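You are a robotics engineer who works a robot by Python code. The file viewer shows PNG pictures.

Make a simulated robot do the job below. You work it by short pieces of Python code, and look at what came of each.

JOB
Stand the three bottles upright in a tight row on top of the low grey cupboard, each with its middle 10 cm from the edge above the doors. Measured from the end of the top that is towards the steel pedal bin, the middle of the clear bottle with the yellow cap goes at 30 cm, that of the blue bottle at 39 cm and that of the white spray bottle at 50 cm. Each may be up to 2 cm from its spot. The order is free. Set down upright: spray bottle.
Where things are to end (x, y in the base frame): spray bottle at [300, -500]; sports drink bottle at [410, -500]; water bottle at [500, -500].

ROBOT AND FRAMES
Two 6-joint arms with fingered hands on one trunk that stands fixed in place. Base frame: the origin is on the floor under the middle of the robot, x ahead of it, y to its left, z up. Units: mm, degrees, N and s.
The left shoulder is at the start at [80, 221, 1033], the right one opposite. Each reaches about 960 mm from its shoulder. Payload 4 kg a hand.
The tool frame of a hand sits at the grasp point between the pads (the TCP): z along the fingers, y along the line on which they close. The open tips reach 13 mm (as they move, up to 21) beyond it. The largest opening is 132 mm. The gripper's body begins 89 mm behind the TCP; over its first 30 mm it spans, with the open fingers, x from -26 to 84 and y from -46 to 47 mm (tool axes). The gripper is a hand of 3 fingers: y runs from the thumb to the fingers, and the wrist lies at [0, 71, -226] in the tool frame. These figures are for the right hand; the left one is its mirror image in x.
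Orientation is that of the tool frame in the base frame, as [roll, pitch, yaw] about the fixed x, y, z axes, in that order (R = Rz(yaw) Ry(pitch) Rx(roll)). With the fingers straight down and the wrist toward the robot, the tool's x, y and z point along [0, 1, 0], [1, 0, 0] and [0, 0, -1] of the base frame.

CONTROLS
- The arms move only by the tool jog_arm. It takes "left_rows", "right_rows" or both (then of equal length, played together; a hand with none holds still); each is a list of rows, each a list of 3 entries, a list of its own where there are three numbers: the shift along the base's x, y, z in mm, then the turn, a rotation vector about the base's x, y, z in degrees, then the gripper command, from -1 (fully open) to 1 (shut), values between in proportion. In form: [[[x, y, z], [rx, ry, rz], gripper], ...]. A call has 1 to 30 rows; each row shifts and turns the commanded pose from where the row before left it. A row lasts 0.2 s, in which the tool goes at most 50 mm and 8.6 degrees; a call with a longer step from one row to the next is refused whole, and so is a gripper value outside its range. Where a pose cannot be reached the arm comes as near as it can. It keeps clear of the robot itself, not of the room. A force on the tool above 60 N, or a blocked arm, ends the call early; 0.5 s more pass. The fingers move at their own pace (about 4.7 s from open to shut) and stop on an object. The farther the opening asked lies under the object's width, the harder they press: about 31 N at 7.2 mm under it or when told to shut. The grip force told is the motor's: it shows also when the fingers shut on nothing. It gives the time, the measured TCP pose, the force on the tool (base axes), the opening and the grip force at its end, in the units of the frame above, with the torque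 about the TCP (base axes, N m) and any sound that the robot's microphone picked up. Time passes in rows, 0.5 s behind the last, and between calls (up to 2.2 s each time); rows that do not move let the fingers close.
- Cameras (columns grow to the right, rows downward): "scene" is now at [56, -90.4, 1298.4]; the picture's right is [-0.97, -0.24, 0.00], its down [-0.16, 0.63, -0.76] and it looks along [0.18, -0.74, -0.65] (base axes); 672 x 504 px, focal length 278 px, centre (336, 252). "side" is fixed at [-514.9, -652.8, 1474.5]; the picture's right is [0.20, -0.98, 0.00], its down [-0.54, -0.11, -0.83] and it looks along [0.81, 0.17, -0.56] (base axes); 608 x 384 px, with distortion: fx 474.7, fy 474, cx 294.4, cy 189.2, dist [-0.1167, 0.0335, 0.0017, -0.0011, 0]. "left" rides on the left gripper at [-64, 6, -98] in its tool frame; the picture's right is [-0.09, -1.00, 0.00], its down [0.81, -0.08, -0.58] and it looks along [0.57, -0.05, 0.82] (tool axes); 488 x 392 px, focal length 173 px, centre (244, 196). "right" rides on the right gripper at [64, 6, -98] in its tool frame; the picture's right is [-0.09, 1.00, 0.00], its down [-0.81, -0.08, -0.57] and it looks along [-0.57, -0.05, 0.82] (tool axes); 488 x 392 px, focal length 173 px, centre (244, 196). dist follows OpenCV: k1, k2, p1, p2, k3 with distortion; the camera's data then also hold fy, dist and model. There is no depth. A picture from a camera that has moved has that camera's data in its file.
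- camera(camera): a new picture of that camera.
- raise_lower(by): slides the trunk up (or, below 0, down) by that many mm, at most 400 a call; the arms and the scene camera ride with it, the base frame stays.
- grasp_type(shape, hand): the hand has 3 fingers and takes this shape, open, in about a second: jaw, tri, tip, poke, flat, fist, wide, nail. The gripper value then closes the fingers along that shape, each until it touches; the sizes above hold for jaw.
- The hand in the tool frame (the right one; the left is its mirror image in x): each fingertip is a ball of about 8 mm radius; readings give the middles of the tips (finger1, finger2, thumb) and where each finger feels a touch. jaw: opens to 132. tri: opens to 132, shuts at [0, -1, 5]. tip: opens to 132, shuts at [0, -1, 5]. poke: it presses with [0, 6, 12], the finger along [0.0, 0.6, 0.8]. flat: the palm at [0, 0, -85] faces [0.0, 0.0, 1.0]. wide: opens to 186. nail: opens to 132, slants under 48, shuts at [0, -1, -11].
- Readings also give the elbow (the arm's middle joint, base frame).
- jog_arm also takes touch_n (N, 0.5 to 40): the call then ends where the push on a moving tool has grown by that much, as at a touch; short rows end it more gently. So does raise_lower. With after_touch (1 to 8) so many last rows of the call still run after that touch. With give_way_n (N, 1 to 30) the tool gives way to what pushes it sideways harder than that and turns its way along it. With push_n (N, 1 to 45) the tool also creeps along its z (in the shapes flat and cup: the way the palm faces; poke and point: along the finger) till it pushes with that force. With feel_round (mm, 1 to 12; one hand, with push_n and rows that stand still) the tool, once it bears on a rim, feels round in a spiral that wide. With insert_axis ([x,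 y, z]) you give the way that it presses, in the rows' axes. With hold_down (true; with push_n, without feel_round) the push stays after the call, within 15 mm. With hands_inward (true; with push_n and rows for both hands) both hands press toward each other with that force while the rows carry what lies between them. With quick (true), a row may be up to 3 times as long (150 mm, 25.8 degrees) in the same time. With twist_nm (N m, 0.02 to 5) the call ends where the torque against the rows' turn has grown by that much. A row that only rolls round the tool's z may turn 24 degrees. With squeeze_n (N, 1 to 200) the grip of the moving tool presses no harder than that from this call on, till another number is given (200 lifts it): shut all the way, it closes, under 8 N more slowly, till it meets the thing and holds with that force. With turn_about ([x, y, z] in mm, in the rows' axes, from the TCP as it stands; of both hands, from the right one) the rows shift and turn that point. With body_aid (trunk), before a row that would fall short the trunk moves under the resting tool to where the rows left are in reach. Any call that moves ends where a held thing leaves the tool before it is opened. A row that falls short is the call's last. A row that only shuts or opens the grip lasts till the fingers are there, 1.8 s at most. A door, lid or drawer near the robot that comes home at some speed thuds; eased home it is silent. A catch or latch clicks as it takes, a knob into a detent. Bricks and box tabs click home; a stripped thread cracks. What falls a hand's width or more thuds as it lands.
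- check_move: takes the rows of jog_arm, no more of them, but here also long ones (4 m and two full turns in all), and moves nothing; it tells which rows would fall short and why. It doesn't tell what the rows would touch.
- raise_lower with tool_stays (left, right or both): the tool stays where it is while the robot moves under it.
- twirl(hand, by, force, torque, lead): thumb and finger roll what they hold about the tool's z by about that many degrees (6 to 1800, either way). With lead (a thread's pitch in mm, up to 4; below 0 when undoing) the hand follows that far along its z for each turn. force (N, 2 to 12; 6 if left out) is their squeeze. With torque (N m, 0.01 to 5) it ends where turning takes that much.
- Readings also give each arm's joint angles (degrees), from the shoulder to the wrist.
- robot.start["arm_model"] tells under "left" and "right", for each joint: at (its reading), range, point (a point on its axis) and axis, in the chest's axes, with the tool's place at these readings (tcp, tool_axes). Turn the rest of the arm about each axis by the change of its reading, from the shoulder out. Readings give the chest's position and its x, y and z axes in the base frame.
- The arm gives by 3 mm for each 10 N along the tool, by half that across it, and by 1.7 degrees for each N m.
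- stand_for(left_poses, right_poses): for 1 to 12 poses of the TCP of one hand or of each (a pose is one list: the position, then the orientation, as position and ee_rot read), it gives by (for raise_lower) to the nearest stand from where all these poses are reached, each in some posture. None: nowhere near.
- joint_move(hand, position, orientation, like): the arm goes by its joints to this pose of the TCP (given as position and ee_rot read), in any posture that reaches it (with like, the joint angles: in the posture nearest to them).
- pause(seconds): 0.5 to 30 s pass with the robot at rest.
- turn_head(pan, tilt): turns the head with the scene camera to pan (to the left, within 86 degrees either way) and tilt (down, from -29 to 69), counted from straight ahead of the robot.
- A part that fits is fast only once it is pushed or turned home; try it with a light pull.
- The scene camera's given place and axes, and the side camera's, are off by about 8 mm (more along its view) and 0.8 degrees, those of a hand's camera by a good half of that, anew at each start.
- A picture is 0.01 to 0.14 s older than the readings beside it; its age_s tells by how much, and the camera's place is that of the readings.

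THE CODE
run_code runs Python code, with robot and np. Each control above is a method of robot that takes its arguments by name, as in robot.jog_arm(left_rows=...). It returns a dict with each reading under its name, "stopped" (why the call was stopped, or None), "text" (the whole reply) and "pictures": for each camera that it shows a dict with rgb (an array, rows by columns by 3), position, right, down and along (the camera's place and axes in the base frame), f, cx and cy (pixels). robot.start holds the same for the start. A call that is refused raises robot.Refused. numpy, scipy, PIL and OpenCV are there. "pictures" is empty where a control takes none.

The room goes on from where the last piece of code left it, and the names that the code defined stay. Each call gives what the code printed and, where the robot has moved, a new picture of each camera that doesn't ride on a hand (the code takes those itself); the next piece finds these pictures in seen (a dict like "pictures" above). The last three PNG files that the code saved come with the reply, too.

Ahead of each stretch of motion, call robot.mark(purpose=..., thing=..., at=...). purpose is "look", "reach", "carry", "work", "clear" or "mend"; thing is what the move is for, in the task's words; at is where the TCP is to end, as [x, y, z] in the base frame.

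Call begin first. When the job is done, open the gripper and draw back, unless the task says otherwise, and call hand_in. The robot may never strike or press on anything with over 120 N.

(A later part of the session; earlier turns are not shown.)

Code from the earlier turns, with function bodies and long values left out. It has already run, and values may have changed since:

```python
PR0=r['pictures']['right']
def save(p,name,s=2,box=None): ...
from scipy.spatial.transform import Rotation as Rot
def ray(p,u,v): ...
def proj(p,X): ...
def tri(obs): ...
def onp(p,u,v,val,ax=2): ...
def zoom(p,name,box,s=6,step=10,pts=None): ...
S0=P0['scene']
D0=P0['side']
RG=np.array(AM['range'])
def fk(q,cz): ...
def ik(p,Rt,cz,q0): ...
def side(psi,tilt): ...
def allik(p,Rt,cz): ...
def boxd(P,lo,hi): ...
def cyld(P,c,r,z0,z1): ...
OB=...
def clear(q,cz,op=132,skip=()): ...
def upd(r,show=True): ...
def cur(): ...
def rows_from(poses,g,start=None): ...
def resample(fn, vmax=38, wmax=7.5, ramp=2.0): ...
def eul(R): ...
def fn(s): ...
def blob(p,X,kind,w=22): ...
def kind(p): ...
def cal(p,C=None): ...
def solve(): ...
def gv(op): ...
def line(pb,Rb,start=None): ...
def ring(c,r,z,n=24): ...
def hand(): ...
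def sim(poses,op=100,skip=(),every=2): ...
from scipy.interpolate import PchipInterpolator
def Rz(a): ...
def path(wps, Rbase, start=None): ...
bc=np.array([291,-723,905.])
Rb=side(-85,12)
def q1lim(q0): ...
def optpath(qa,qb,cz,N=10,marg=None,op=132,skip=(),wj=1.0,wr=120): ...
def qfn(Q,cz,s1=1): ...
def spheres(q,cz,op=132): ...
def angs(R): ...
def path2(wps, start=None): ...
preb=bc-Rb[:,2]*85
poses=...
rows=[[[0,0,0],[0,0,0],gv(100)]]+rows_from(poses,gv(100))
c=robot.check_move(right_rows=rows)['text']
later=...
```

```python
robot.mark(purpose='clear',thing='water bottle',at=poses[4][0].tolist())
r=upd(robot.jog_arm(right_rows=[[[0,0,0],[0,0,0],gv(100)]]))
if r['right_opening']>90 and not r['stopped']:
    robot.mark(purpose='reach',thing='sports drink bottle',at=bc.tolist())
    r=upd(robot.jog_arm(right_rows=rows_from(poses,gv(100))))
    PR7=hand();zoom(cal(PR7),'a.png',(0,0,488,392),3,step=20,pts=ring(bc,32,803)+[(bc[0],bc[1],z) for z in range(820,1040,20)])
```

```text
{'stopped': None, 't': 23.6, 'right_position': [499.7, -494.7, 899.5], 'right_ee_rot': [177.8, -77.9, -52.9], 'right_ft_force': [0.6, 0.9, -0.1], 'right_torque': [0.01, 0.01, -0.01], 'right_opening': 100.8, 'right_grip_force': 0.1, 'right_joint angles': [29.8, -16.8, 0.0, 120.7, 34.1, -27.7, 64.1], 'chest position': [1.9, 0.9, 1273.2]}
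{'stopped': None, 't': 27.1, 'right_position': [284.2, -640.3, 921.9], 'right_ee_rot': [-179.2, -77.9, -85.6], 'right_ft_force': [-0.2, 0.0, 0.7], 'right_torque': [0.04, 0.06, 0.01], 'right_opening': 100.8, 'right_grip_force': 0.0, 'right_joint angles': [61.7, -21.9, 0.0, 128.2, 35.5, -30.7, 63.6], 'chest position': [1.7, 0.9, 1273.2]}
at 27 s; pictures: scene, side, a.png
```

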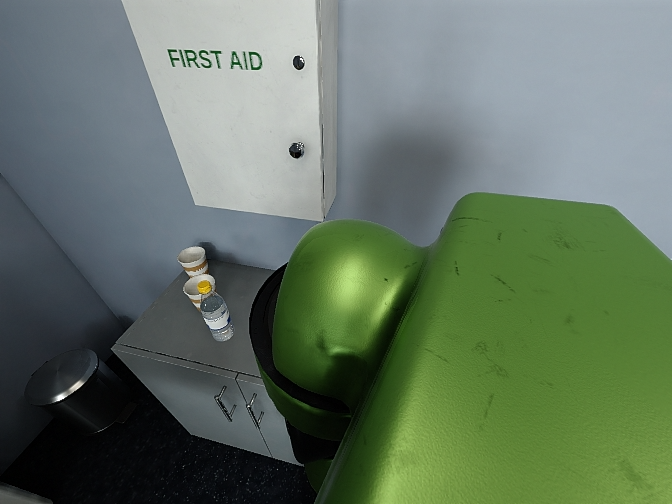

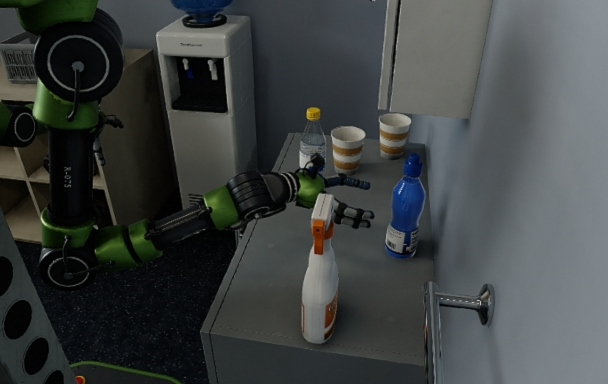

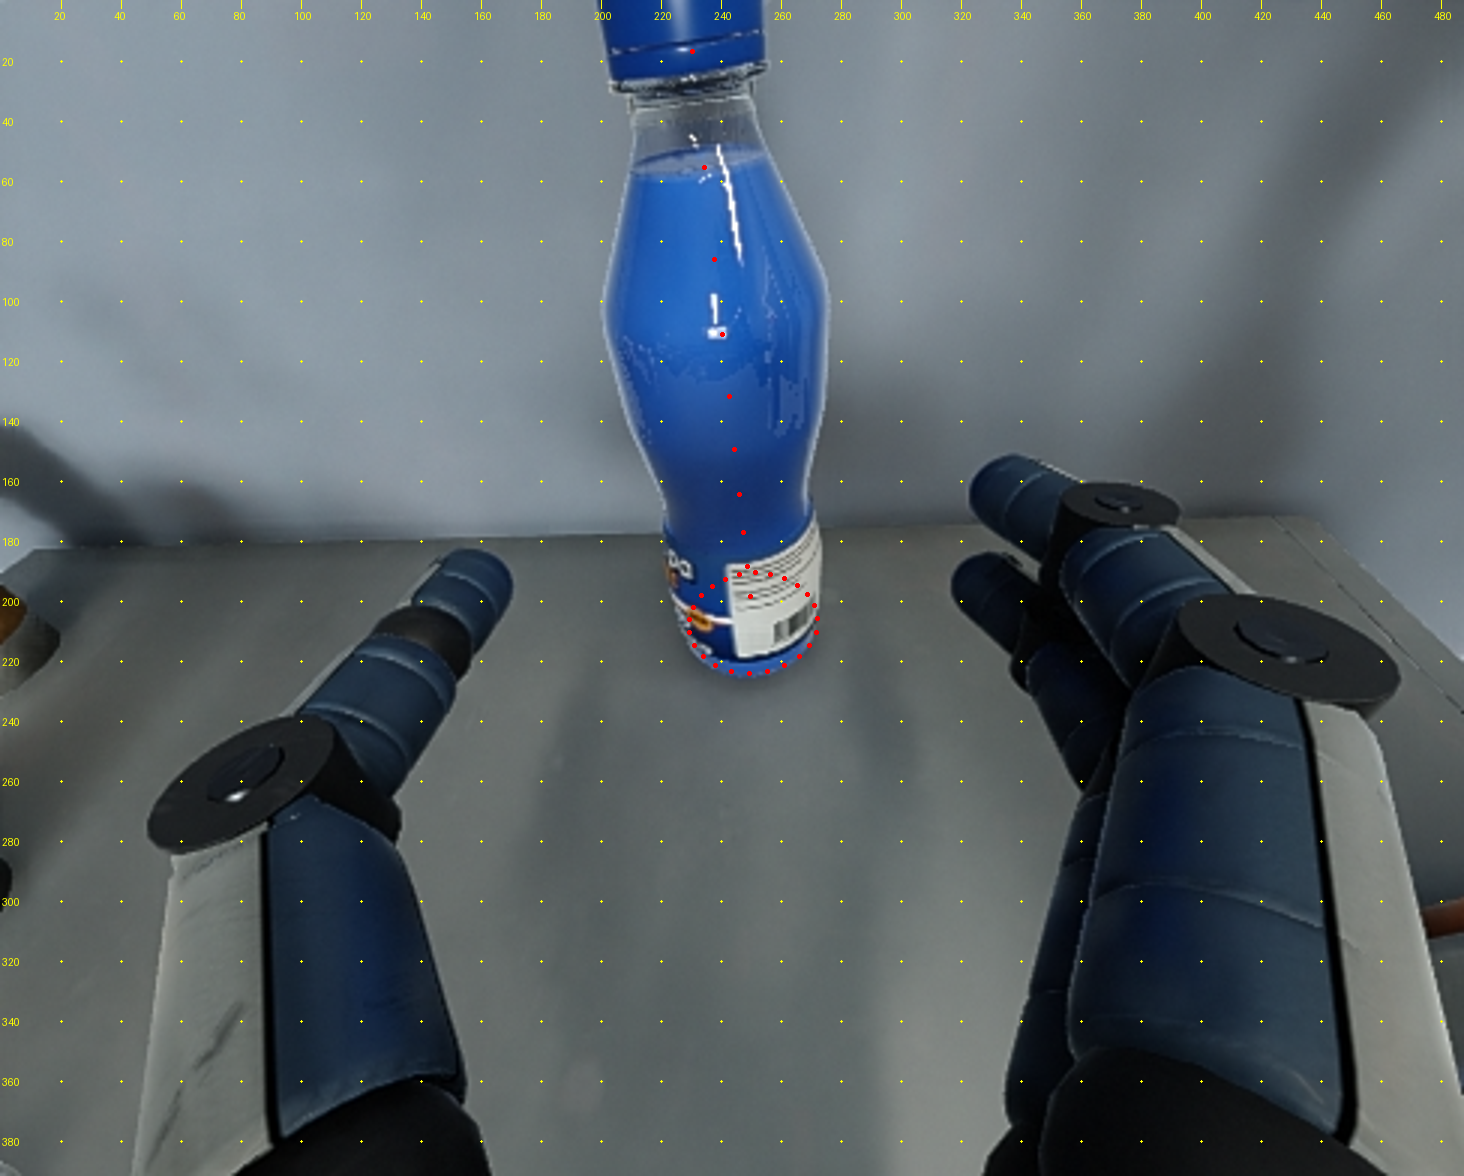

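```python
def prof(p,c,u,v):
    o,d=ray(cal(p),u,v);t=(np.array(c[:2])-o[:2])@d[:2]/(d[:2]@d[:2]);P=o+t*d
    return round(P[2]),round(np.linalg.norm(P[:2]-c[:2]),1)
bc=np.array([293,-723,890.])
for v,a,b in [(100,200.5,276),(120,203,275),(140,210,273),(150,214,271),(160,218,269.5),(168,220.5,270),(180,220,273.5),(200,223,273)]:
    print(v,prof(PR7,bc,a,v),prof(PR7,bc,b,v))
for v,a,b in [(197,391.5,425),(210,390.5,422),(220,391,419),(228,387,418.5),(240,385,418)]:
    print(v,prof(D0,bc,a,v),prof(D0,bc,b,v))
print(tri([blob(cal(seen[k]),(500,-495,1009),'y') for k in ('scene','side')]))
```

```text
100 (955, np.float64(30.6)) (948, np.float64(33.7))
120 (939, np.float64(32.9)) (931, np.float64(33.5))
140 (919, np.float64(31.3)) (910, np.float64(32.3))
150 (907, np.float64(30.0)) (899, np.float64(30.5))
160 (894, np.float64(28.4)) (886, np.float64(29.1))
168 (882, np.float64(27.9)) (874, np.float64(29.8))
180 (866, np.float64(31.9)) (856, np.float64(34.4))
200 (831, np.float64(34.9)) (819, np.float64(34.9))
197 (931, np.float64(30.9)) (943, np.float64(35.0))
210 (899, np.float64(29.5)) (911, np.float64(33.6))
220 (873, np.float64(25.7)) (885, np.float64(31.2))
228 (851, np.float64(31.8)) (864, np.float64(33.0))
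240 (817, np.float64(32.6)) (833, np.float64(36.5))
(array([ 500.4, -494.1, 1007.9]), [1.1, 1.1])
at 27 s; pictures: none, as the robot has not moved
```

```python
bc=np.array([293,-723,891.])
OB['blue']=lambda P:cyld(P,(293,-723),34,800,1035)
OB['spray']=lambda P:boxd(P,(0,-612,800),(108,-554,1075))
zh=Rb[:,2]*[1,1,0];tgt=bc-zh*2
poses=resample(line(tgt,Rb),vmax=28);sim(poses,90,('blue',))
rows=rows_from(poses,gv(86));c=robot.check_move(right_rows=rows)['text'];print(c)
if c.startswith('every'):
    robot.mark(purpose='reach',thing='sports drink bottle',at=tgt.tolist())
    r=upd(robot.jog_arm(right_rows=rows))
    PR8=hand();zoom(cal(PR8),'a.png',(0,0,488,392),3,step=20,pts=ring(bc,33,806)+ring(bc,33,935)+ring(bc,28,882))
```

```text
0 [ 284.8 -646.1  919.7] [ 62.1 -21.1   0.  126.8  36.5 -30.6  62.4] 0.0 [('spray', (90, 20)), ('cupboard', (94, 18)), ('wall', (122, 0))]
2 [ 288.5 -680.7  906.4] [ 64.7 -16.1   0.  120.9  41.4 -31.4  57.4] 0.0 [('spray', (67, 20)), ('cupboard', (78, 18)), ('wall', (88, 0))]
4 [ 292.2 -715.3  893.2] [ 66.8 -11.3   0.  114.5  45.8 -31.7  52.7] 0.0 [('spray', (50, 20)), ('wall', (53, 0)), ('cupboard', (64, 17))]
5 [ 292.8 -721.1  891. ] [ 67.1 -10.4   0.  113.4  46.5 -31.7  51.9] 0.0 [('wall', (47, 0)), ('spray', (47, 20)), ('cupboard', (61, 17))]
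every row is in reach
right fingertips at the last pose, as now bent (base frame): [[235.0, -734.0, 902.0], [235.0, -729.0, 879.0], [351.0, -721.0, 891.0]]
{'stopped': None, 't': 28.7, 'right_position': [293.2, -723.1, 891.8], 'right_ee_rot': [179.8, -77.9, -84.5], 'right_ft_force': [-0.4, 0.4, 0.6], 'right_torque': [-0.02, 0.01, -0.02], 'right_opening': 86.4, 'right_grip_force': 0.1, 'right_joint angles': [67.3, -10.4, 0.0, 113.8, 46.8, -32.1, 52.1], 'chest position': [1.8, 0.5, 1273.2]}
at 29 s; pictures: scene, side, a.png
```

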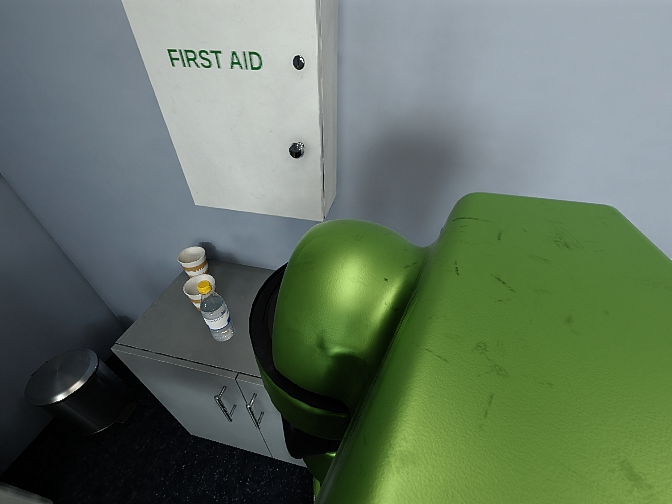

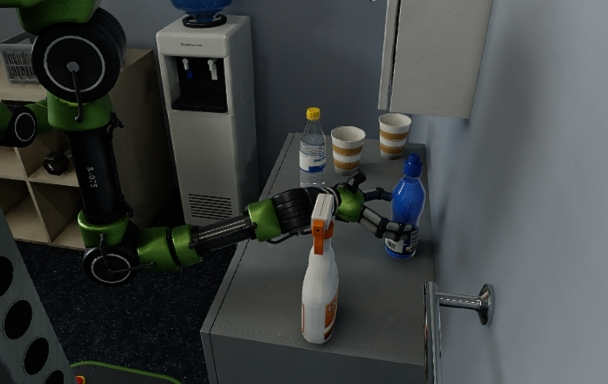

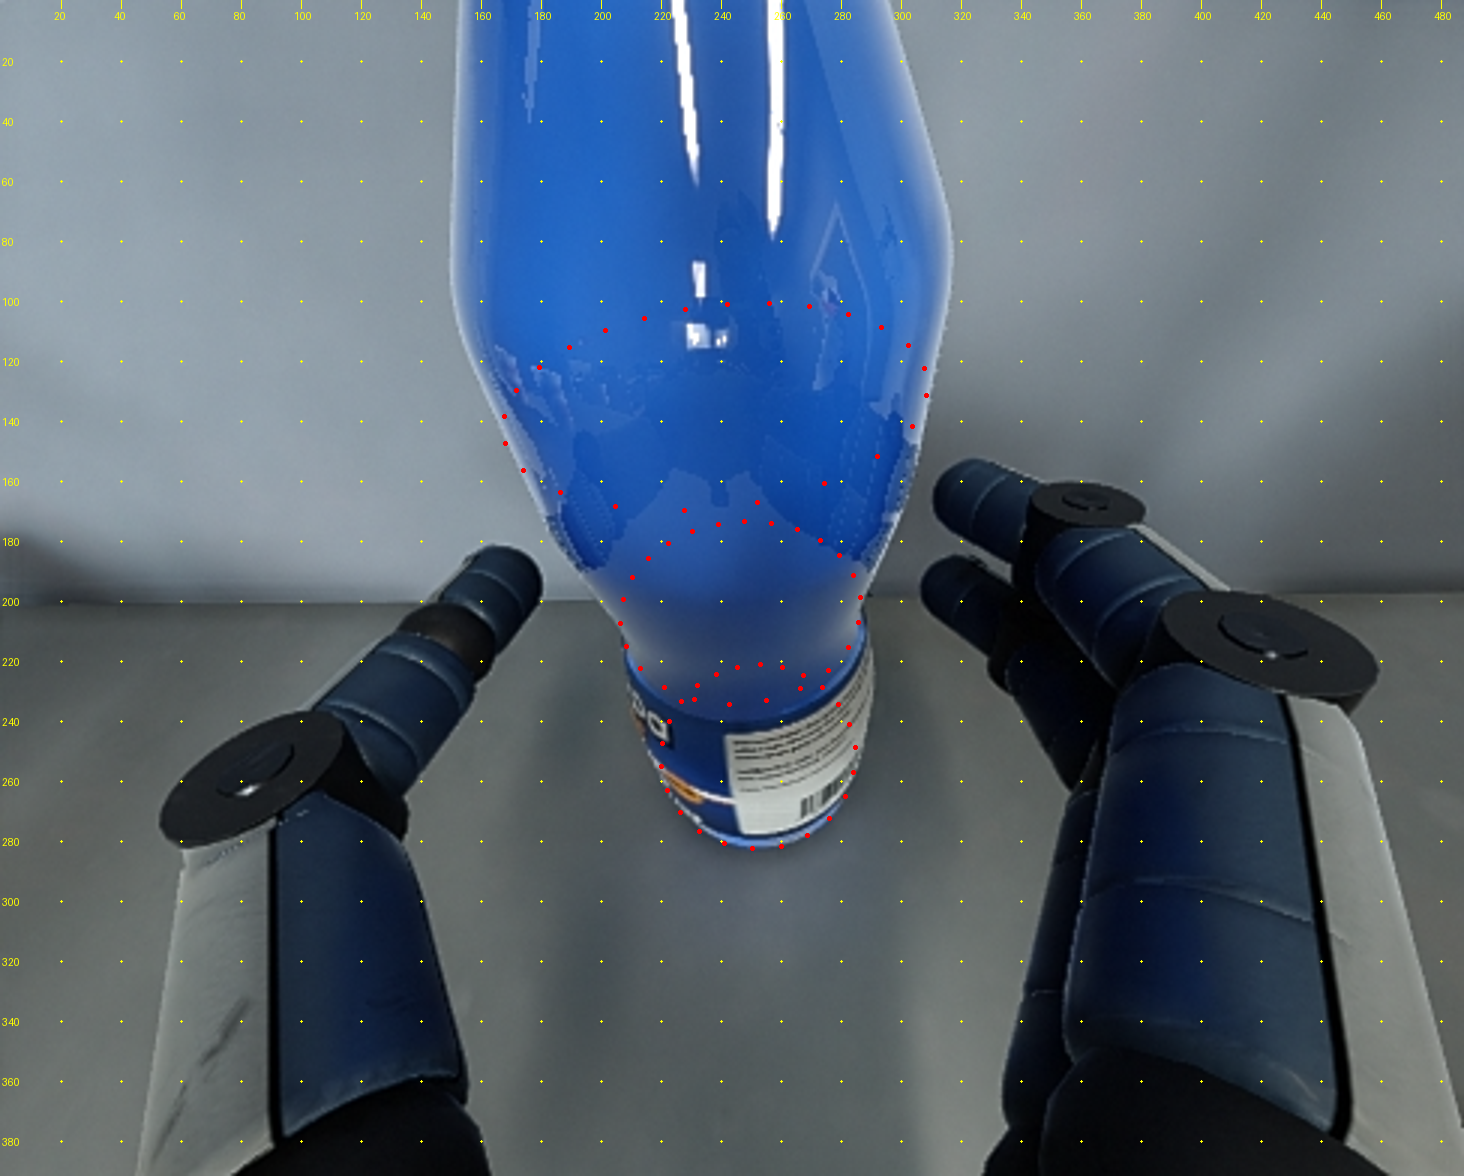

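```python
r=upd(robot.jog_arm(right_rows=[[[0,0,0],[0,0,0],1]],squeeze_n=26));print(r.get('right_touch'))
PR9=hand();zoom(cal(PR9),'a.png',(0,0,488,392),2,step=20,pts=ring(bc,33,806)+ring(bc,33,935)+ring(bc,28,882))
p,R=cur();offb=bc[:2]-p[:2];zg=p[2];dpsi=55
e=np.array([410,-496.])-Rz(dpsi)[:2,:2]@offb
poses=resample(path([(*p,0),(p[0]+3,p[1]+5,zg+20,1),(350,-615,zg+36,24),(395,-530,zg+30,47),(e[0]-1,e[1]-2,zg+17,dpsi),(*e,zg+7,dpsi)],R),vmax=30,wmax=6.5)
sim(poses,55,('blue',))
rows=rows_from(poses,1);c=robot.check_move(right_rows=rows)['text'];print(c)
```

```text
{'stopped': None, 't': 30.8, 'right_position': [293.3, -723.6, 891.7], 'right_ee_rot': [179.8, -77.9, -84.5], 'right_ft_force': [0.6, -1.2, -0.5], 'right_torque': [-0.01, 0.11, 0.03], 'right_opening': 52.4, 'right_grip_force': 26.2, 'right_joint angles': [67.3, -10.3, 0.0, 113.8, 46.6, -32.2, 52.1], 'chest position': [1.9, 0.4, 1273.2]}
[[12.5, 30.3, 5.3], [-12.1, 29.9, 5.5], [0.8, -27.3, 3.1]]
0 [ 294.  -722.6  900. ] [ 67.4  -9.9   0.  114.5  45.5 -33.4  53.2] 0.0 [('spray', (46, 20)), ('wall', (47, 0)), ('cupboard', (65, 17))]
2 [ 313.  -687.   921.9] [ 67.2 -13.    0.  120.9  50.5 -40.9  49.6] 0.0 [('spray', (50, 20)), ('wall', (78, 0)), ('cupboard', (82, 17))]
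4 [ 340.1 -634.   927.2] [ 67.3 -17.1   0.  125.2  60.3 -50.4  40.9] 0.0 [('spray', (59, 20)), ('cupboard', (93, 18)), ('water', (98, 5))]
6 [ 367.  -583.3  926.8] [ 67.8 -19.3   0.  126.8  68.5 -61.6  33.7] 0.0 [('spray', (64, 20)), ('water', (72, 11)), ('cupboard', (95, 18))]
8 [ 391.8 -536.5  922.6] [ 67.7 -19.5   0.  126.2  74.3 -73.   28.7] 0.0 [('water', (43, 2)), ('spray', (65, 20)), ('cupboard', (93, 18))]
10 [ 410.  -497.4  906.9] [ 66.1 -19.7   0.  123.7  77.5 -79.9  24.1] 0.0 [('water', (32, 2)), ('spray', (70, 20)), ('cupboard', (83, 18))]
11 [ 410.7 -496.1  898.7] [ 65.8 -20.    0.  122.6  77.7 -79.4  22.7] 0.0 [('water', (32, 2)), ('spray', (72, 20)), ('cupboard', (76, 1))]
every row is in reach
right fingertips at the last pose, as now bent (base frame): [[398.0, -530.0, 909.0], [394.0, -526.0, 886.0], [429.0, -468.0, 898.0]]
at 31 s; pictures: scene, side, a.png
```

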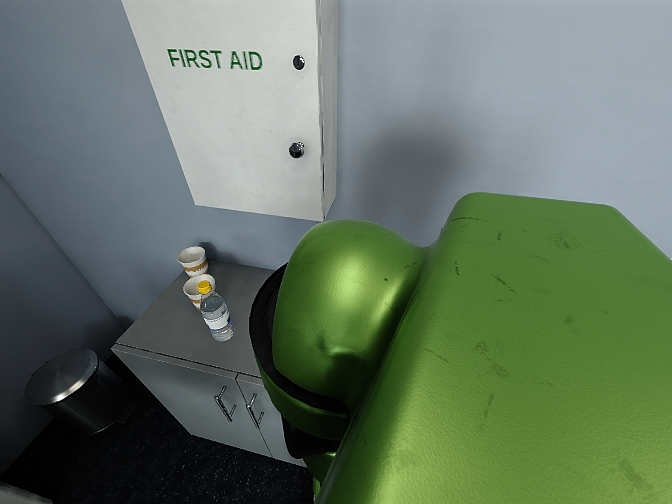

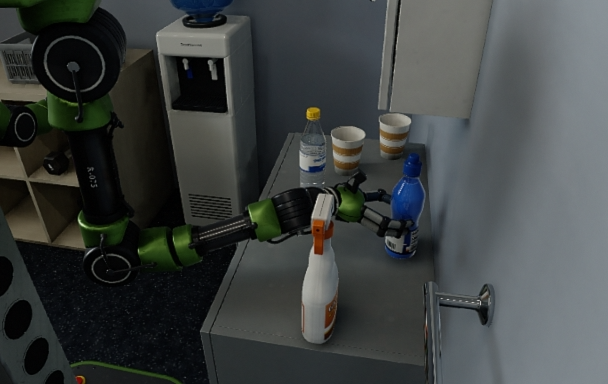

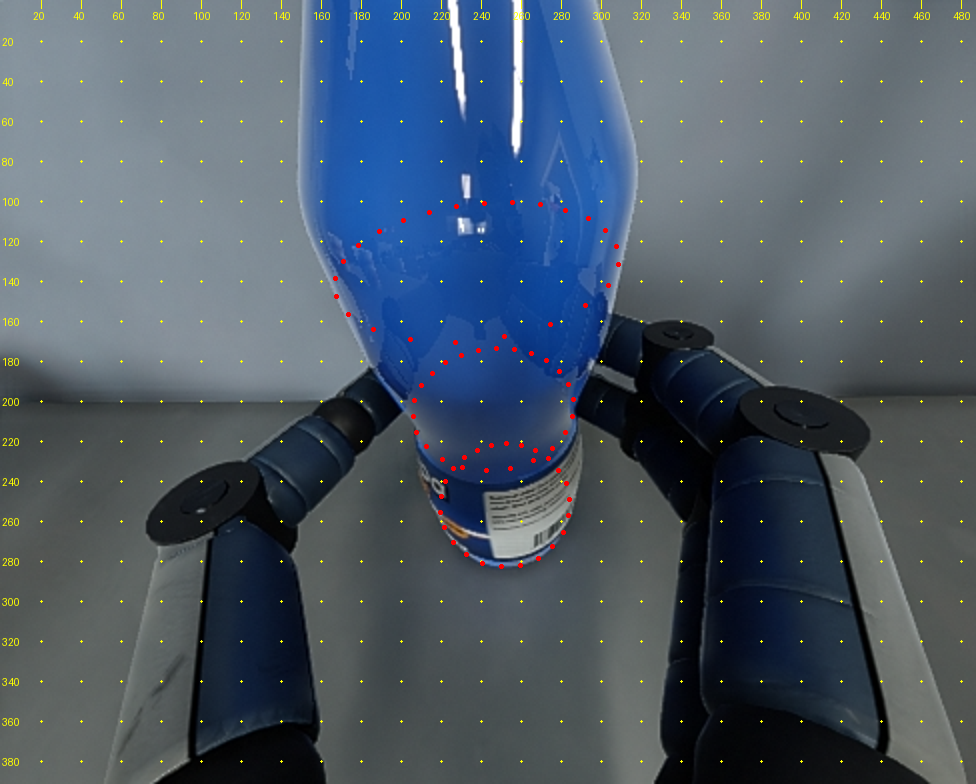

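```python
robot.mark(purpose='carry',thing='sports drink bottle',at=[float(e[0]),float(e[1]),float(zg)])
r=upd(robot.jog_arm(right_rows=rows));print(r.get('right_touch'))
PR10=hand();p=cur()[0];cc=p[:2]+Rz(dpsi)[:2,:2]@offb;dz=p[2]-zg;print(cc,dz)
zoom(cal(PR10),'a.png',(0,0,488,392),2,step=20,pts=ring(cc,33,806+dz)+ring(cc,33,935+dz)+ring(cc,28,882+dz))
```

```text
{'stopped': None, 't': 33.7, 'right_position': [411.1, -495.9, 897.4], 'right_ee_rot': [-178.6, -77.9, -31.4], 'right_ft_force': [-0.1, -0.5, -4.7], 'right_torque': [-0.04, 0.04, 0.0], 'right_opening': 52.6, 'right_grip_force': 25.9, 'right_joint angles': [65.7, -20.3, 0.0, 123.0, 78.1, -78.8, 22.9], 'chest position': [2.1, 0.5, 1273.2]}
[[11.9, 31.0, 5.0], [-12.3, 29.4, 5.2], [0.6, -27.2, 3.3]]
[ 410.4 -495.8] 5.699999999999932
at 34 s; pictures: scene, side, a.png
```

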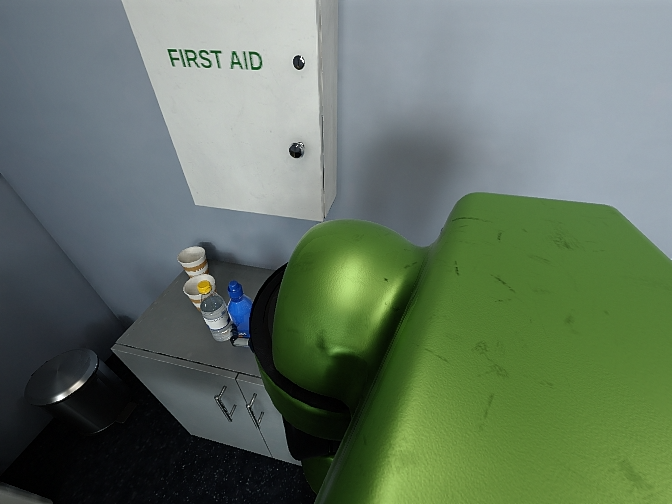

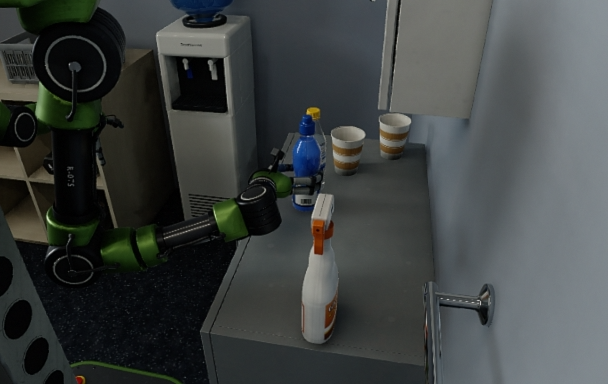

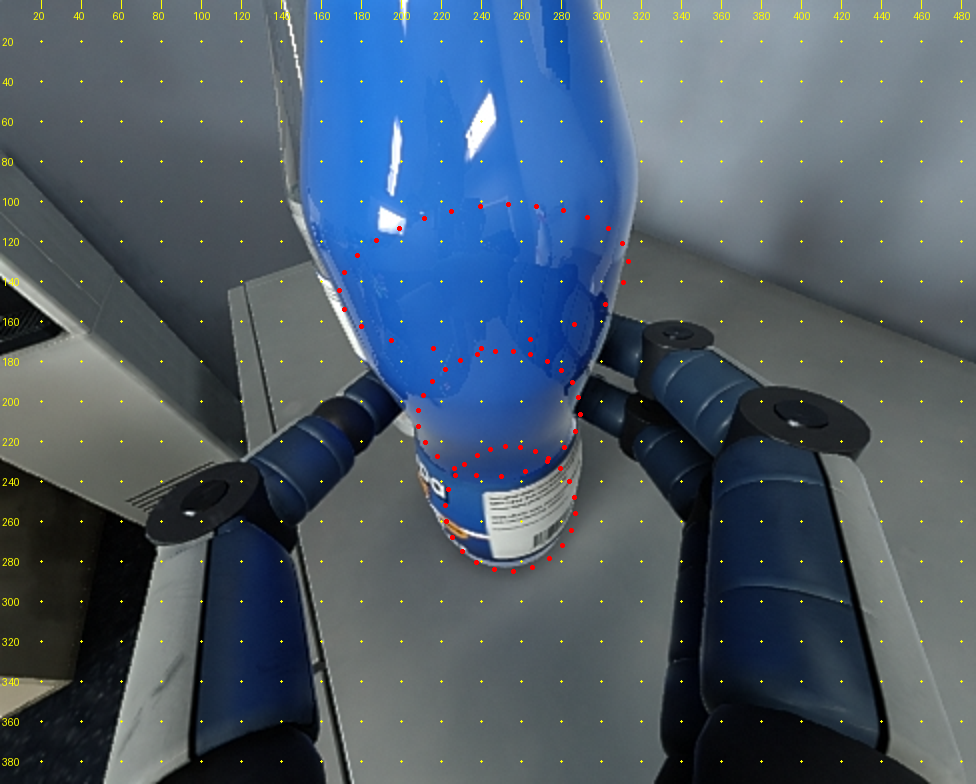

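```python
r=upd(robot.jog_arm(right_rows=[[[-.5,0,-2.5],[0,0,0],1]]*2+[[[0,0,-1.2],[0,0,0],1]]*2,touch_n=4))
OB['blue']=lambda P:np.minimum(cyld(P,(410,-495),34,800,965),cyld(P,(410,-495),20,800,1035))
OB['spray']=lambda P:np.minimum(boxd(P,(8,-612,800),(108,-554,970)),boxd(P,(0,-600,800),(100,-566,1075)))
for c_ in (1273,1480,1570):
    print('cz',c_)
    for k,(p,a,t) in {'g25':((58,-583,1050),-180,25),'p25':((300,-496,1050),-160,25),'g45':((58,-583,1050),-180,45),'p45':((300,-496,1050),-180,45),'p45b':((300,-496,1050),-135,45),'g60':((58,-583,1050),-180,60),'p60':((300,-496,1050),-180,60),'p60c':((300,-496,1050),-90,60)}.items():
        for q in allik(p,side(a,t),c_):
            print(k,q,fk(q,c_)[2][5],clear(q,c_,50,('spray',)))
```

```text
{'stopped': None, 't': 34.9, 'right_position': [409.0, -493.3, 891.3], 'right_ee_rot': [-179.1, -77.9, -30.9], 'right_ft_force': [0.4, 0.3, -3.4], 'right_torque': [-0.02, 0.01, 0.0], 'right_opening': 52.6, 'right_grip_force': 26.1, 'right_joint angles': [65.9, -20.7, 0.0, 122.1, 78.4, -78.8, 21.6], 'chest position': [2.0, 0.7, 1273.3]}
cz 1273
g25 [ 58.2   8.5   0.  131.2 -69.6 -97.4 146.3] [ 262.4 -512.4 1145.3] [('cabinet', (11, 10)), ('cupboard', (72, 14)), ('rail', (98, 11))]
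g25 [ 58.2   8.5   0.  131.2 110.4  97.4 -33.7] [ 262.4 -512.3 1145.3] [('cabinet', (11, 10)), ('cupboard', (72, 14)), ('rail', (98, 11))]
p25 [  19.8   16.8    0.   119.   -81.7 -108.5  153.3] [ 468.  -359.7 1145.3] [('blue', (23, 8)), ('water', (60, 8)), ('cabinet', (91, 5))]
p25 [ 19.8  16.8   0.  119.   98.3 108.5 -26.7] [ 467.9 -359.7 1145.3] [('blue', (23, 8)), ('water', (60, 8)), ('cabinet', (91, 5))]
g45 [  65.    15.     0.   138.2  -53.8 -108.8  148.2] [ 217.5 -512.4 1209.5] [('cabinet', (17, 10)), ('cupboard', (66, 14)), ('rail', (95, 11))]
g45 [ 65.   15.    0.  138.2 126.1 108.8 -31.8] [ 217.5 -512.3 1209.4] [('cabinet', (17, 10)), ('cupboard', (66, 14)), ('rail', (95, 11))]
p45b [  21.8   13.     0.   141.4  -52.7 -109.   146.6] [ 362.8 -333.2 1209.5] [('blue', (45, 5)), ('cupboard', (99, 14)), ('cabinet', (101, 5))]
p45b [ 21.8  13.    0.  141.5 127.3 109.1 -33.4] [ 362.8 -333.2 1209.4] [('blue', (45, 5)), ('cupboard', (100, 14)), ('cabinet', (101, 5))]
cz 1480
g25 [ 58.3  -5.6   0.  108.8 110.9  84.1   0.4] [ 262.4 -512.3 1145.3] [('cabinet', (11, 10)), ('rail', (98, 11)), ('blue', (111, 20))]
p25 [ 19.8   4.5   0.   97.6 107.2 100.8   7.3] [ 467.9 -359.7 1145.3] [('blue', (23, 8)), ('water', (60, 8)), ('cabinet', (91, 5))]
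g45 [ 65.1  -6.7   0.  120.9 129.9  84.2  -1.1] [ 217.5 -512.3 1209.4] [('cabinet', (17, 10)), ('rail', (95, 11)), ('wall', (135, 5))]
p45 [  28.5    9.3    0.   102.6  -62.  -111.1 -160.5] [ 459.5 -425.4 1209.5] [('blue', (56, 8)), ('cabinet', (66, 5)), ('water', (95, 8))]
p45 [ 28.5   9.2   0.  102.6 118.  111.1  19.5] [ 459.5 -425.3 1209.5] [('blue', (56, 8)), ('cabinet', (66, 5)), ('water', (95, 8))]
p45b [ 21.8  -9.7   0.  123.6 130.8  82.9  -2.1] [ 362.8 -333.2 1209.4] [('blue', (45, 5)), ('cabinet', (101, 5)), ('water', (108, 5))]
g60 [ 73.   -7.1   0.  127.7 146.1  84.5  -2.3] [ 170.8 -512.3 1245.3] [('cabinet', (43, 10)), ('rail', (91, 5)), ('wall', (135, 5))]
p60 [  31.7    5.2    0.   114.   -52.1 -108.3 -155.3] [ 412.8 -425.4 1245.3] [('cabinet', (60, 5)), ('blue', (74, 13)), ('water', (126, 8))]
p60 [ 31.7   5.2   0.  114.  127.9 108.3  24.7] [ 412.8 -425.3 1245.3] [('cabinet', (60, 5)), ('blue', (74, 13)), ('water', (126, 8))]
p60c [ 47.8 -21.2   0.  139.3  13.2 -71.6 122.3] [ 229.3 -383.2 1245.3] [('blue', (45, 11)), ('cabinet', (84, 9)), ('water', (120, 11))]
cz 1570
g25 [  58.3   -5.5    0.    93.6  -71.2  -78.9 -165.3] [ 262.5 -512.4 1145.3] [('cabinet', (11, 10)), ('rail', (98, 11)), ('blue', (111, 20))]
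g25 [ 58.3  -5.5   0.   93.7 108.8  78.9  14.7] [ 262.4 -512.3 1145.3] [('cabinet', (11, 10)), ('rail', (98, 11)), ('blue', (111, 20))]
p25 [  19.8    5.     0.    82.   -70.7  -96.  -158.2] [ 468.  -359.7 1145.3] [('blue', (23, 8)), ('water', (60, 8)), ('cabinet', (91, 5))]
p25 [ 19.8   4.9   0.   82.  109.3  96.1  21.8] [ 467.9 -359.7 1145.3] [('blue', (23, 8)), ('water', (60, 8)), ('cabinet', (91, 5))]
g45 [  65.1   -9.2    0.   108.   -52.4  -74.5 -169. ] [ 217.5 -512.4 1209.5] [('cabinet', (17, 10)), ('rail', (95, 11)), ('wall', (135, 5))]
g45 [ 65.1  -9.2   0.  108.  127.6  74.5  11. ] [ 217.5 -512.3 1209.4] [('cabinet', (17, 10)), ('rail', (95, 11)), ('wall', (135, 5))]
p45 [  28.5    7.3    0.    89.9  -58.  -103.7 -147.2] [ 459.5 -425.4 1209.5] [('blue', (56, 8)), ('cabinet', (66, 5)), ('water', (95, 8))]
p45 [ 28.5   7.3   0.   89.9 122.  103.7  32.8] [ 459.5 -425.3 1209.5] [('blue', (56, 8)), ('cabinet', (66, 5)), ('water', (95, 8))]
p45b [  21.9  -12.1    0.   110.6  -51.8  -73.  -169.9] [ 362.9 -333.2 1209.5] [('blue', (45, 5)), ('cabinet', (101, 5)), ('water', (108, 5))]
p45b [ 21.8 -12.1   0.  110.6 128.2  73.   10.1] [ 362.8 -333.2 1209.4] [('blue', (45, 5)), ('cabinet', (101, 5)), ('water', (108, 5))]
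g60 [ 73.1 -11.2   0.  115.9 144.1  71.4   7. ] [ 170.8 -512.3 1245.3] [('cabinet', (43, 10)), ('rail', (91, 5)), ('wall', (135, 5))]
p60 [  31.8    1.5    0.   102.7  -49.3  -98.8 -143.5] [ 412.8 -425.3 1245.3] [('cabinet', (60, 5)), ('blue', (74, 13)), ('water', (126, 8))]
p60 [ 31.7   1.5   0.  102.8 130.7  98.8  36.5] [ 412.8 -425.3 1245.3] [('cabinet', (60, 5)), ('blue', (74, 13)), ('water', (126, 8))]
p60c [ 47.8 -24.9   0.  126.3  15.3 -55.4 117.6] [ 229.3 -383.2 1245.3] [('blue', (45, 11)), ('cabinet', (84, 9)), ('water', (120, 11))]
at 35 s; pictures: scene, side
```

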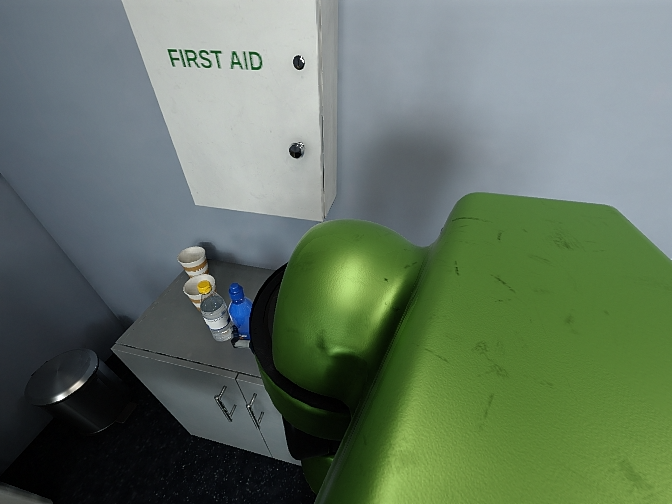

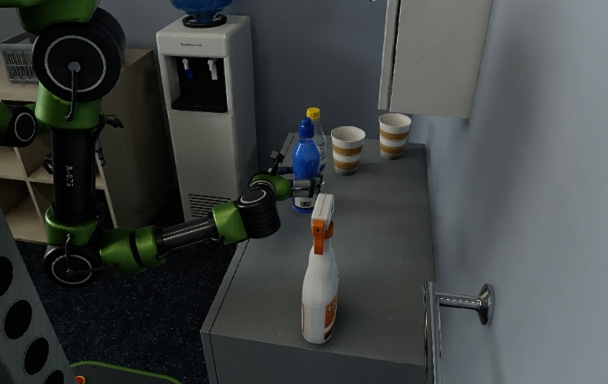

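```python
zoom(S0,'a.png',(360,170,435,240),14,step=5)
zoom(PR0,'b.png',(155,200,230,305),10,step=5)
zoom(D0,'c.png',(290,185,350,265),13,step=5)
for nm,p,L in [('S0',S0,[(379,184),(417,185),(417,195),(400,197.5),(385,198.5),(372,201),(371,198)]),('PR0',PR0,[(168,293),(198,290),(168,283),(190,278),(205,273.5)])]:
    print(nm,[onp(cal(p),*q,-569,1) for q in L])
print([onp(cal(D0),*q,1073) for q in [(318.5,193),(332,194),(311,217),(325,219)]])
```

```text
S0 [array([  85.4, -569. , 1067.8]), array([  17.8, -569. , 1073.6]), array([  14.1, -569. , 1054. ]), array([  43.6, -569. , 1045.1]), array([  71. , -569. , 1039.5]), array([  95.1, -569. , 1030.9]), array([  97.6, -569. , 1037.1])]
PR0 [array([  23.2, -569. , 1071.8]), array([  89.2, -569. , 1068.4]), array([  14.9, -569. , 1049.3]), array([  64., -569., 1040.]), array([  97.7, -569. , 1030.8])]
[array([  73.6, -571.8, 1073. ]), array([  74.7, -592.3, 1073. ]), array([  11.6, -570.4, 1073. ]), array([  10.6, -590.5, 1073. ])]
at 35 s; pictures: a.png, b.png, c.png
```

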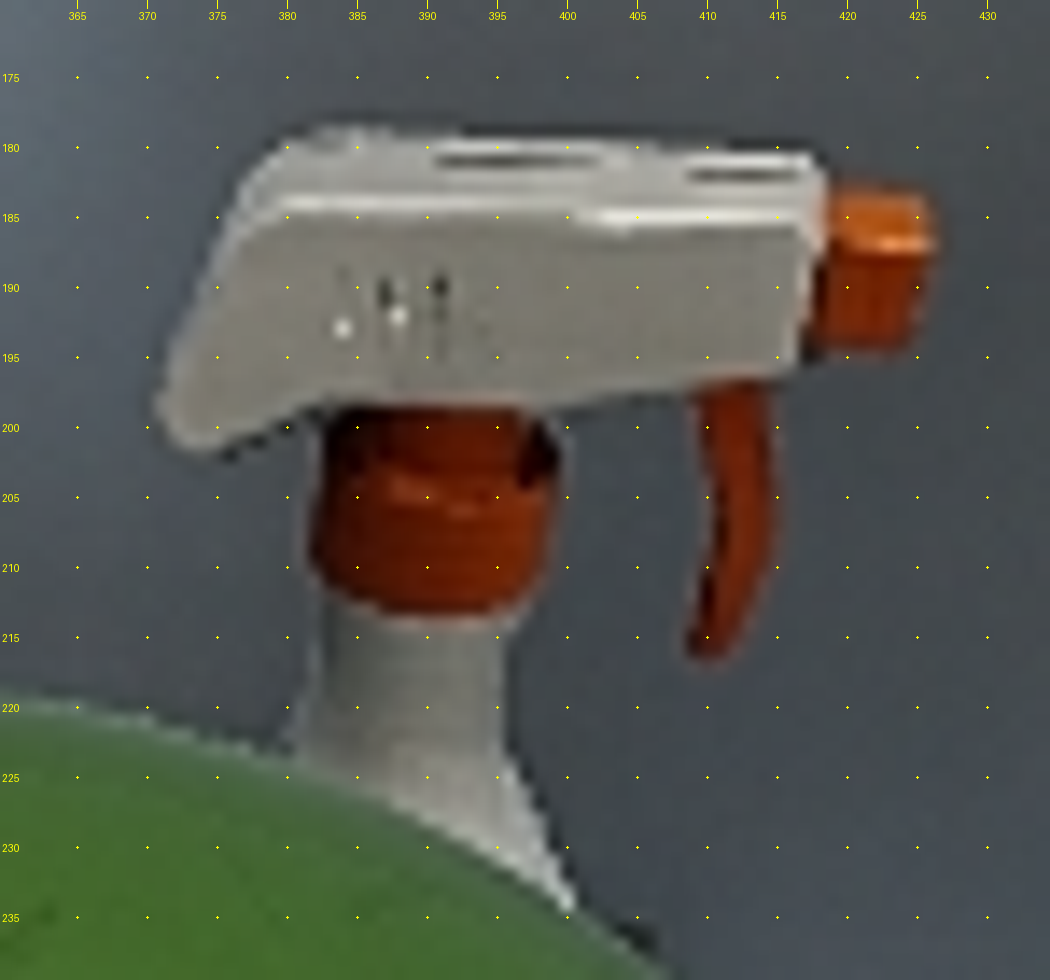

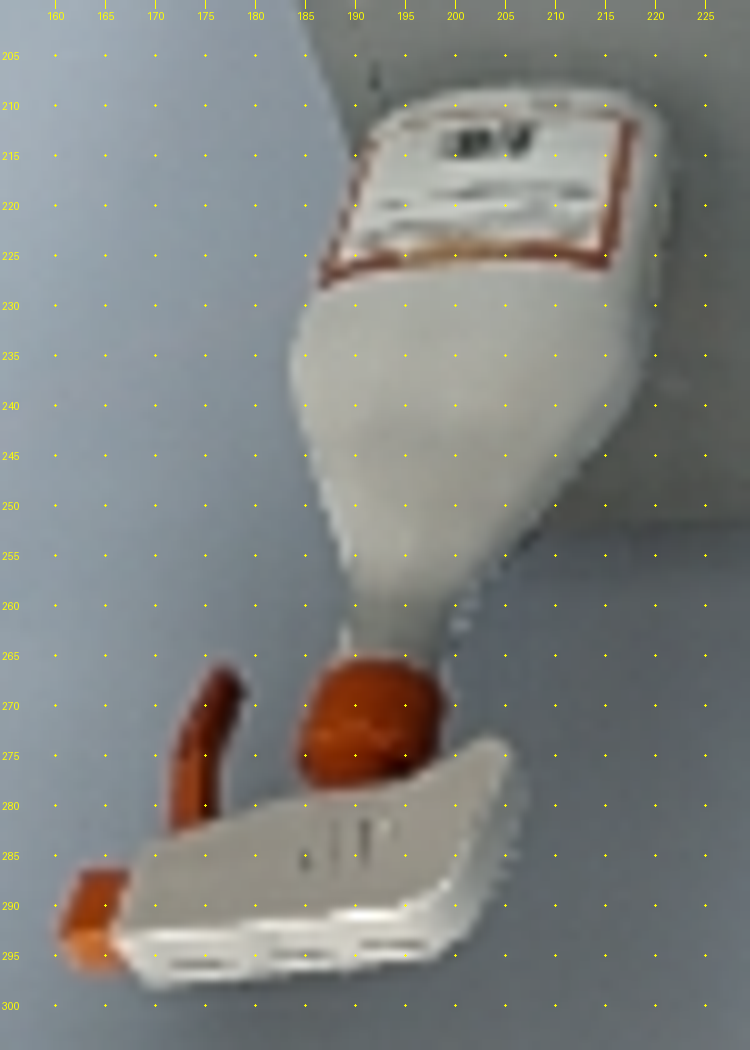

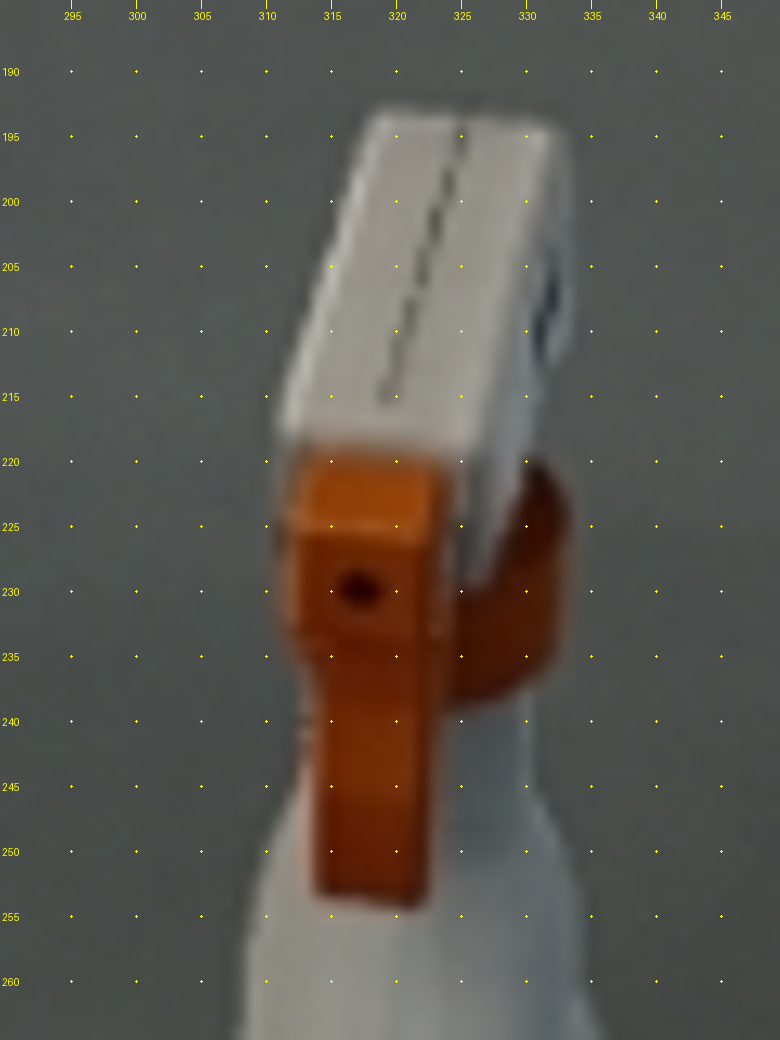

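```python
OB['cabinet']=lambda P:np.minimum(boxd(P,(217,-800,1148),(620,-641,1800)),boxd(P,(255,-645,1305),(292,-612,1345)))
RGs=RG.copy()
def ikf(p,R,c_,q0):
    global RG
    RG=RGs*1.0;RG[4:]=[[-300,300],[-170,170],[-300,300]];RG[3]=[2,170]
    try: return ik(np.array(p,float),R,c_,q0)
    finally: RG=RGs.copy()
for c_ in (1330,1370,1410):
  for t in (45,52):
    R=side(-180,t);g=np.array([62,-582,1058.]);q0=[65,10,0,130,-50,-100,160]
    print(c_,t,'grasp',ikf(g,R,c_,q0)[0][[1,3,5,6]],'pre',ikf(g-R[:,2]*55,R,c_,q0)[0][[1,3,5,6]])
    for a in (-165,-150,-135,-120):
        R=side(a,t);g=np.array([303,-493,1058.])
        print('    ',a,ikf(g,R,c_,q0)[0][[1,3,5,6]],'ret',ikf(g-R[:,2]*55,R,c_,q0)[0][[1,3,5,6]])
```

```text
1330 45 grasp [   7.9  135.7 -103.3  156.4] pre [  15.5  134.3 -109.6  153. ]
     -165 [  16.3  123.2 -114.7  168.2] ret [  24.2  119.  -118.   165.1]
     -150 [  11.2  130.9 -108.7  161.9] ret [  19.   128.2 -113.5  158.4]
     -135 [   5.6  138.7 -103.1  155.1] ret [  13.4  137.7 -109.8  151.5]
     -120 [ -0.3 146.1 -97.6 147.4] ret [   7.4  147.  -106.7  144.5]
1330 52 grasp [   9.5  138.2 -106.7  157.8] pre [  17.6  137.4 -113.5  153.8]
     -165 [  16.6  127.  -116.3  170.5] ret [  24.8  123.6 -120.   166.3]
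     -150 [  12.1  134.1 -111.2  163.7] ret [  20.4  132.  -116.5  159.3]
     -135 [   7.3  141.1 -106.6  156.4] ret [  15.8  140.6 -114.   152.1]
     -120 [   2.5  147.6 -102.6  148.2] ret [  11.1  148.9 -112.5  144.9]
1370 45 grasp [  3.  132.9 -98.5 162.5] pre [  10.   132.4 -105.5  159.5]
     -165 [  12.1  120.7 -112.   174.8] ret [  19.8  117.3 -115.9  171.5]
     -150 [   6.5  128.3 -105.   168.5] ret [  14.   126.4 -110.5  165. ]
     -135 [  0.4 135.8 -97.9 161.4] ret [   7.7  135.6 -105.5  158.3]
     -120 [ -6.1 142.9 -90.5 153. ] ret [   0.6  144.7 -100.4  151.2]
1370 52 grasp [   4.   135.7 -101.   163.5] pre [  11.6  135.8 -108.7  160. ]
     -165 [  12.   124.8 -113.   177.1] ret [  19.9  122.3 -117.4  172.8]
     -150 [   7.   131.7 -106.7  170. ] ret [  14.9  130.6 -112.8  165.9]
     -135 [   1.6  138.5 -100.5  162.2] ret [   9.4  139.  -108.8  158.6]
     -120 [ -3.9 144.8 -94.6 153. ] ret [   3.6  147.1 -105.1  150.9]
1410 45 grasp [ -1.1 129.4 -93.7 168.4] pre [   5.3  129.7 -101.3  165.8]
     -165 [   8.6  117.5 -109.1  181.3] ret [  16.   114.9 -113.5  177.9]
     -150 [   2.7  124.9 -101.2  174.7] ret [   9.7  123.8 -107.3  171.4]
     -135 [ -3.8 132.2 -92.8 167.4] ret [   2.7  132.8 -101.   164.7]
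     -120 [-10.8 139.  -83.8 158.4] ret [ -5.1 141.6 -94.1 157.5]
1410 52 grasp [ -0.6 132.5 -95.4 168.9] pre [   6.3  133.5 -103.6  166. ]
     -165 [   8.   121.9 -109.4  183.3] ret [  15.5  120.2 -114.4  179.2]
     -150 [   2.7  128.6 -102.   176. ] ret [  10.   128.3 -108.8  172.2]
     -135 [ -3.1 135.2 -94.6 167.7] ret [   3.8  136.6 -103.4  164.8]
     -120 [ -9.1 141.1 -87.  157.4] ret [ -2.8 144.4 -97.8 156.5]
at 35 s; pictures: none, as the robot has not moved
```

```python
OB['blue']=lambda P:np.minimum(cyld(P,(409,-494),34,800,965),cyld(P,(409,-494),20,800,1035))
poses=resample(path2([(378,-477,899,-29,13),(342,-470,912,-29,16),(300,-520,930,-45,24),(258,-590,955,-90,34),(195,-605,985,-140,42),(140,-582,1008,-180,45)]),vmax=36,wmax=8)
sim(poses,84,every=1)
rows=[[[0,0,0],[0,0,0],gv(84)]]+rows_from(poses,gv(84));c=robot.check_move(right_rows=rows)['text'];print(c)
```

```text
0 [ 400.9 -487.9  893. ] [ 67.2 -21.9   0.  123.   78.4 -80.5  21.1] 0.0 [('blue', (5, 0)), ('water', (44, 2)), ('cupboard', (71, 1))]
1 [ 379.9 -477.6  898.5] [ 71.4 -24.2   0.  125.9  78.8 -85.4  21.3] 0.0 [('blue', (13, 0)), ('water', (68, 2)), ('spray', (71, 20))]
2 [ 347.3 -470.3  909.9] [ 78.8 -26.1   0.  130.6  78.8 -93.7  24.3] 0.0 [('blue', (30, 2)), ('spray', (70, 20)), ('cupboard', (87, 1))]
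3 [ 321.1 -485.8  920.4] [ 83.7 -25.6   0.  134.7  76.5 -96.5  31. ] 0.0 [('blue', (31, 2)), ('spray', (71, 20)), ('cupboard', (98, 1))]
4 [ 307.  -508.8  926.6] [ 84.1 -25.    0.  137.3  72.5 -92.5  37.5] 0.0 [('blue', (26, 2)), ('spray', (76, 20)), ('cupboard', (104, 1))]
5 [ 295.3 -527.4  932.5] [ 83.  -24.8   0.  139.9  67.6 -87.4  44.4] 0.0 [('blue', (31, 2)), ('spray', (86, 20)), ('cupboard', (110, 1))]
6 [ 287.  -543.4  937.3] [ 80.2 -24.7   0.  141.9  61.3 -81.   51.9] 0.0 [('blue', (39, 2)), ('spray', (88, 4)), ('cupboard', (115, 1))]
7 [ 280.5 -557.7  941.4] [ 76.2 -24.3   0.  143.5  53.4 -74.5  60.5] 0.0 [('blue', (43, 11)), ('spray', (83, 4)), ('cupboard', (119, 1))]
8 [ 274.4 -570.1  945.2] [ 71.5 -23.4   0.  144.6  43.7 -68.9  70.7] 0.0 [('blue', (43, 5)), ('spray', (80, 4)), ('cupboard', (123, 1))]
9 [ 268.3 -580.4  949.1] [ 66.5 -21.9   0.  145.2  32.5 -65.   82.4] 0.0 [('blue', (46, 5)), ('spray', (78, 4)), ('cabinet', (118, 9))]
10 [ 261.4 -587.9  953.1] [ 61.8 -19.9   0.  145.6  20.5 -63.6  94.6] 0.0 [('blue', (53, 5)), ('spray', (78, 4)), ('cabinet', (108, 9))]
11 [ 253.2 -592.2  957.6] [ 57.6 -17.7   0.  145.7   8.7 -64.6 106.4] 0.0 [('blue', (63, 5)), ('spray', (77, 4)), ('cabinet', (100, 9))]
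12 [ 244.1 -595.8  962.2] [ 54.2 -14.9   0.  145.4  -1.9 -67.6 116.7] 0.0 [('spray', (74, 12)), ('blue', (76, 5)), ('cabinet', (91, 9))]
13 [ 234.5 -598.9  966.8] [ 51.7 -11.7   0.  144.6 -10.8 -71.7 125.2] 0.0 [('spray', (66, 0)), ('blue', (74, 8)), ('cabinet', (83, 9))]
14 [ 224.6 -601.4  971.6] [ 50.   -8.3   0.  143.4 -18.5 -76.3 132.1] 0.0 [('spray', (58, 0)), ('cabinet', (74, 9)), ('blue', (74, 8))]
15 [ 214.3 -603.4  976.3] [ 49.   -4.9   0.  141.9 -25.2 -80.9 137.8] 0.0 [('spray', (51, 0)), ('cabinet', (66, 9)), ('blue', (77, 8))]
16 [ 204.  -604.6  981. ] [ 48.6  -1.6   0.  140.1 -31.1 -85.4 142.6] 0.0 [('spray', (45, 0)), ('cabinet', (59, 9)), ('blue', (82, 8))]
17 [ 193.6 -605.   985.6] [ 48.6   1.6   0.  138.  -36.7 -89.6 146.7] 0.0 [('spray', (40, 0)), ('cabinet', (53, 9)), ('blue', (85, 10))]
18 [ 183.2 -603.7  990.2] [ 48.9   4.6   0.  135.9 -41.8 -93.6 150.4] 0.0 [('spray', (37, 0)), ('cabinet', (48, 9)), ('cupboard', (85, 14))]
19 [ 172.5 -600.5  994.7] [ 49.6   7.3   0.  133.9 -46.7 -97.4 153.7] 0.0 [('spray', (33, 0)), ('cabinet', (47, 9)), ('cupboard', (79, 14))]
20 [ 161.7 -595.6  999.3] [  50.5    9.7    0.   132.1  -51.3 -101.2  156.6] 0.0 [('spray', (31, 0)), ('cabinet', (45, 8)), ('cupboard', (74, 14))]
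21 [ 150.7 -589.3 1003.7] [  51.7   11.8    0.   130.4  -55.7 -104.9  159.1] 0.0 [('spray', (31, 0)), ('cabinet', (37, 8)), ('cupboard', (72, 14))]
22 [ 143.2 -584.2 1006.8] [  52.7   13.1    0.   129.3  -58.6 -107.3  160.6] 0.0 [('cabinet', (33, 8)), ('spray', (33, 0)), ('cupboard', (71, 14))]
23 [ 140. -582. 1008.] [  53.1   13.6    0.   128.9  -59.8 -108.3  161.2] 0.0 [('cabinet', (31, 8)), ('spray', (35, 0)), ('cupboard', (71, 14))]
every row is in reach
right fingertips at the last pose, as now bent (base frame): [[128.0, -548.0, 1013.0], [144.0, -549.0, 996.0], [137.0, -617.0, 1006.0]]
at 35 s; pictures: scene, side
```

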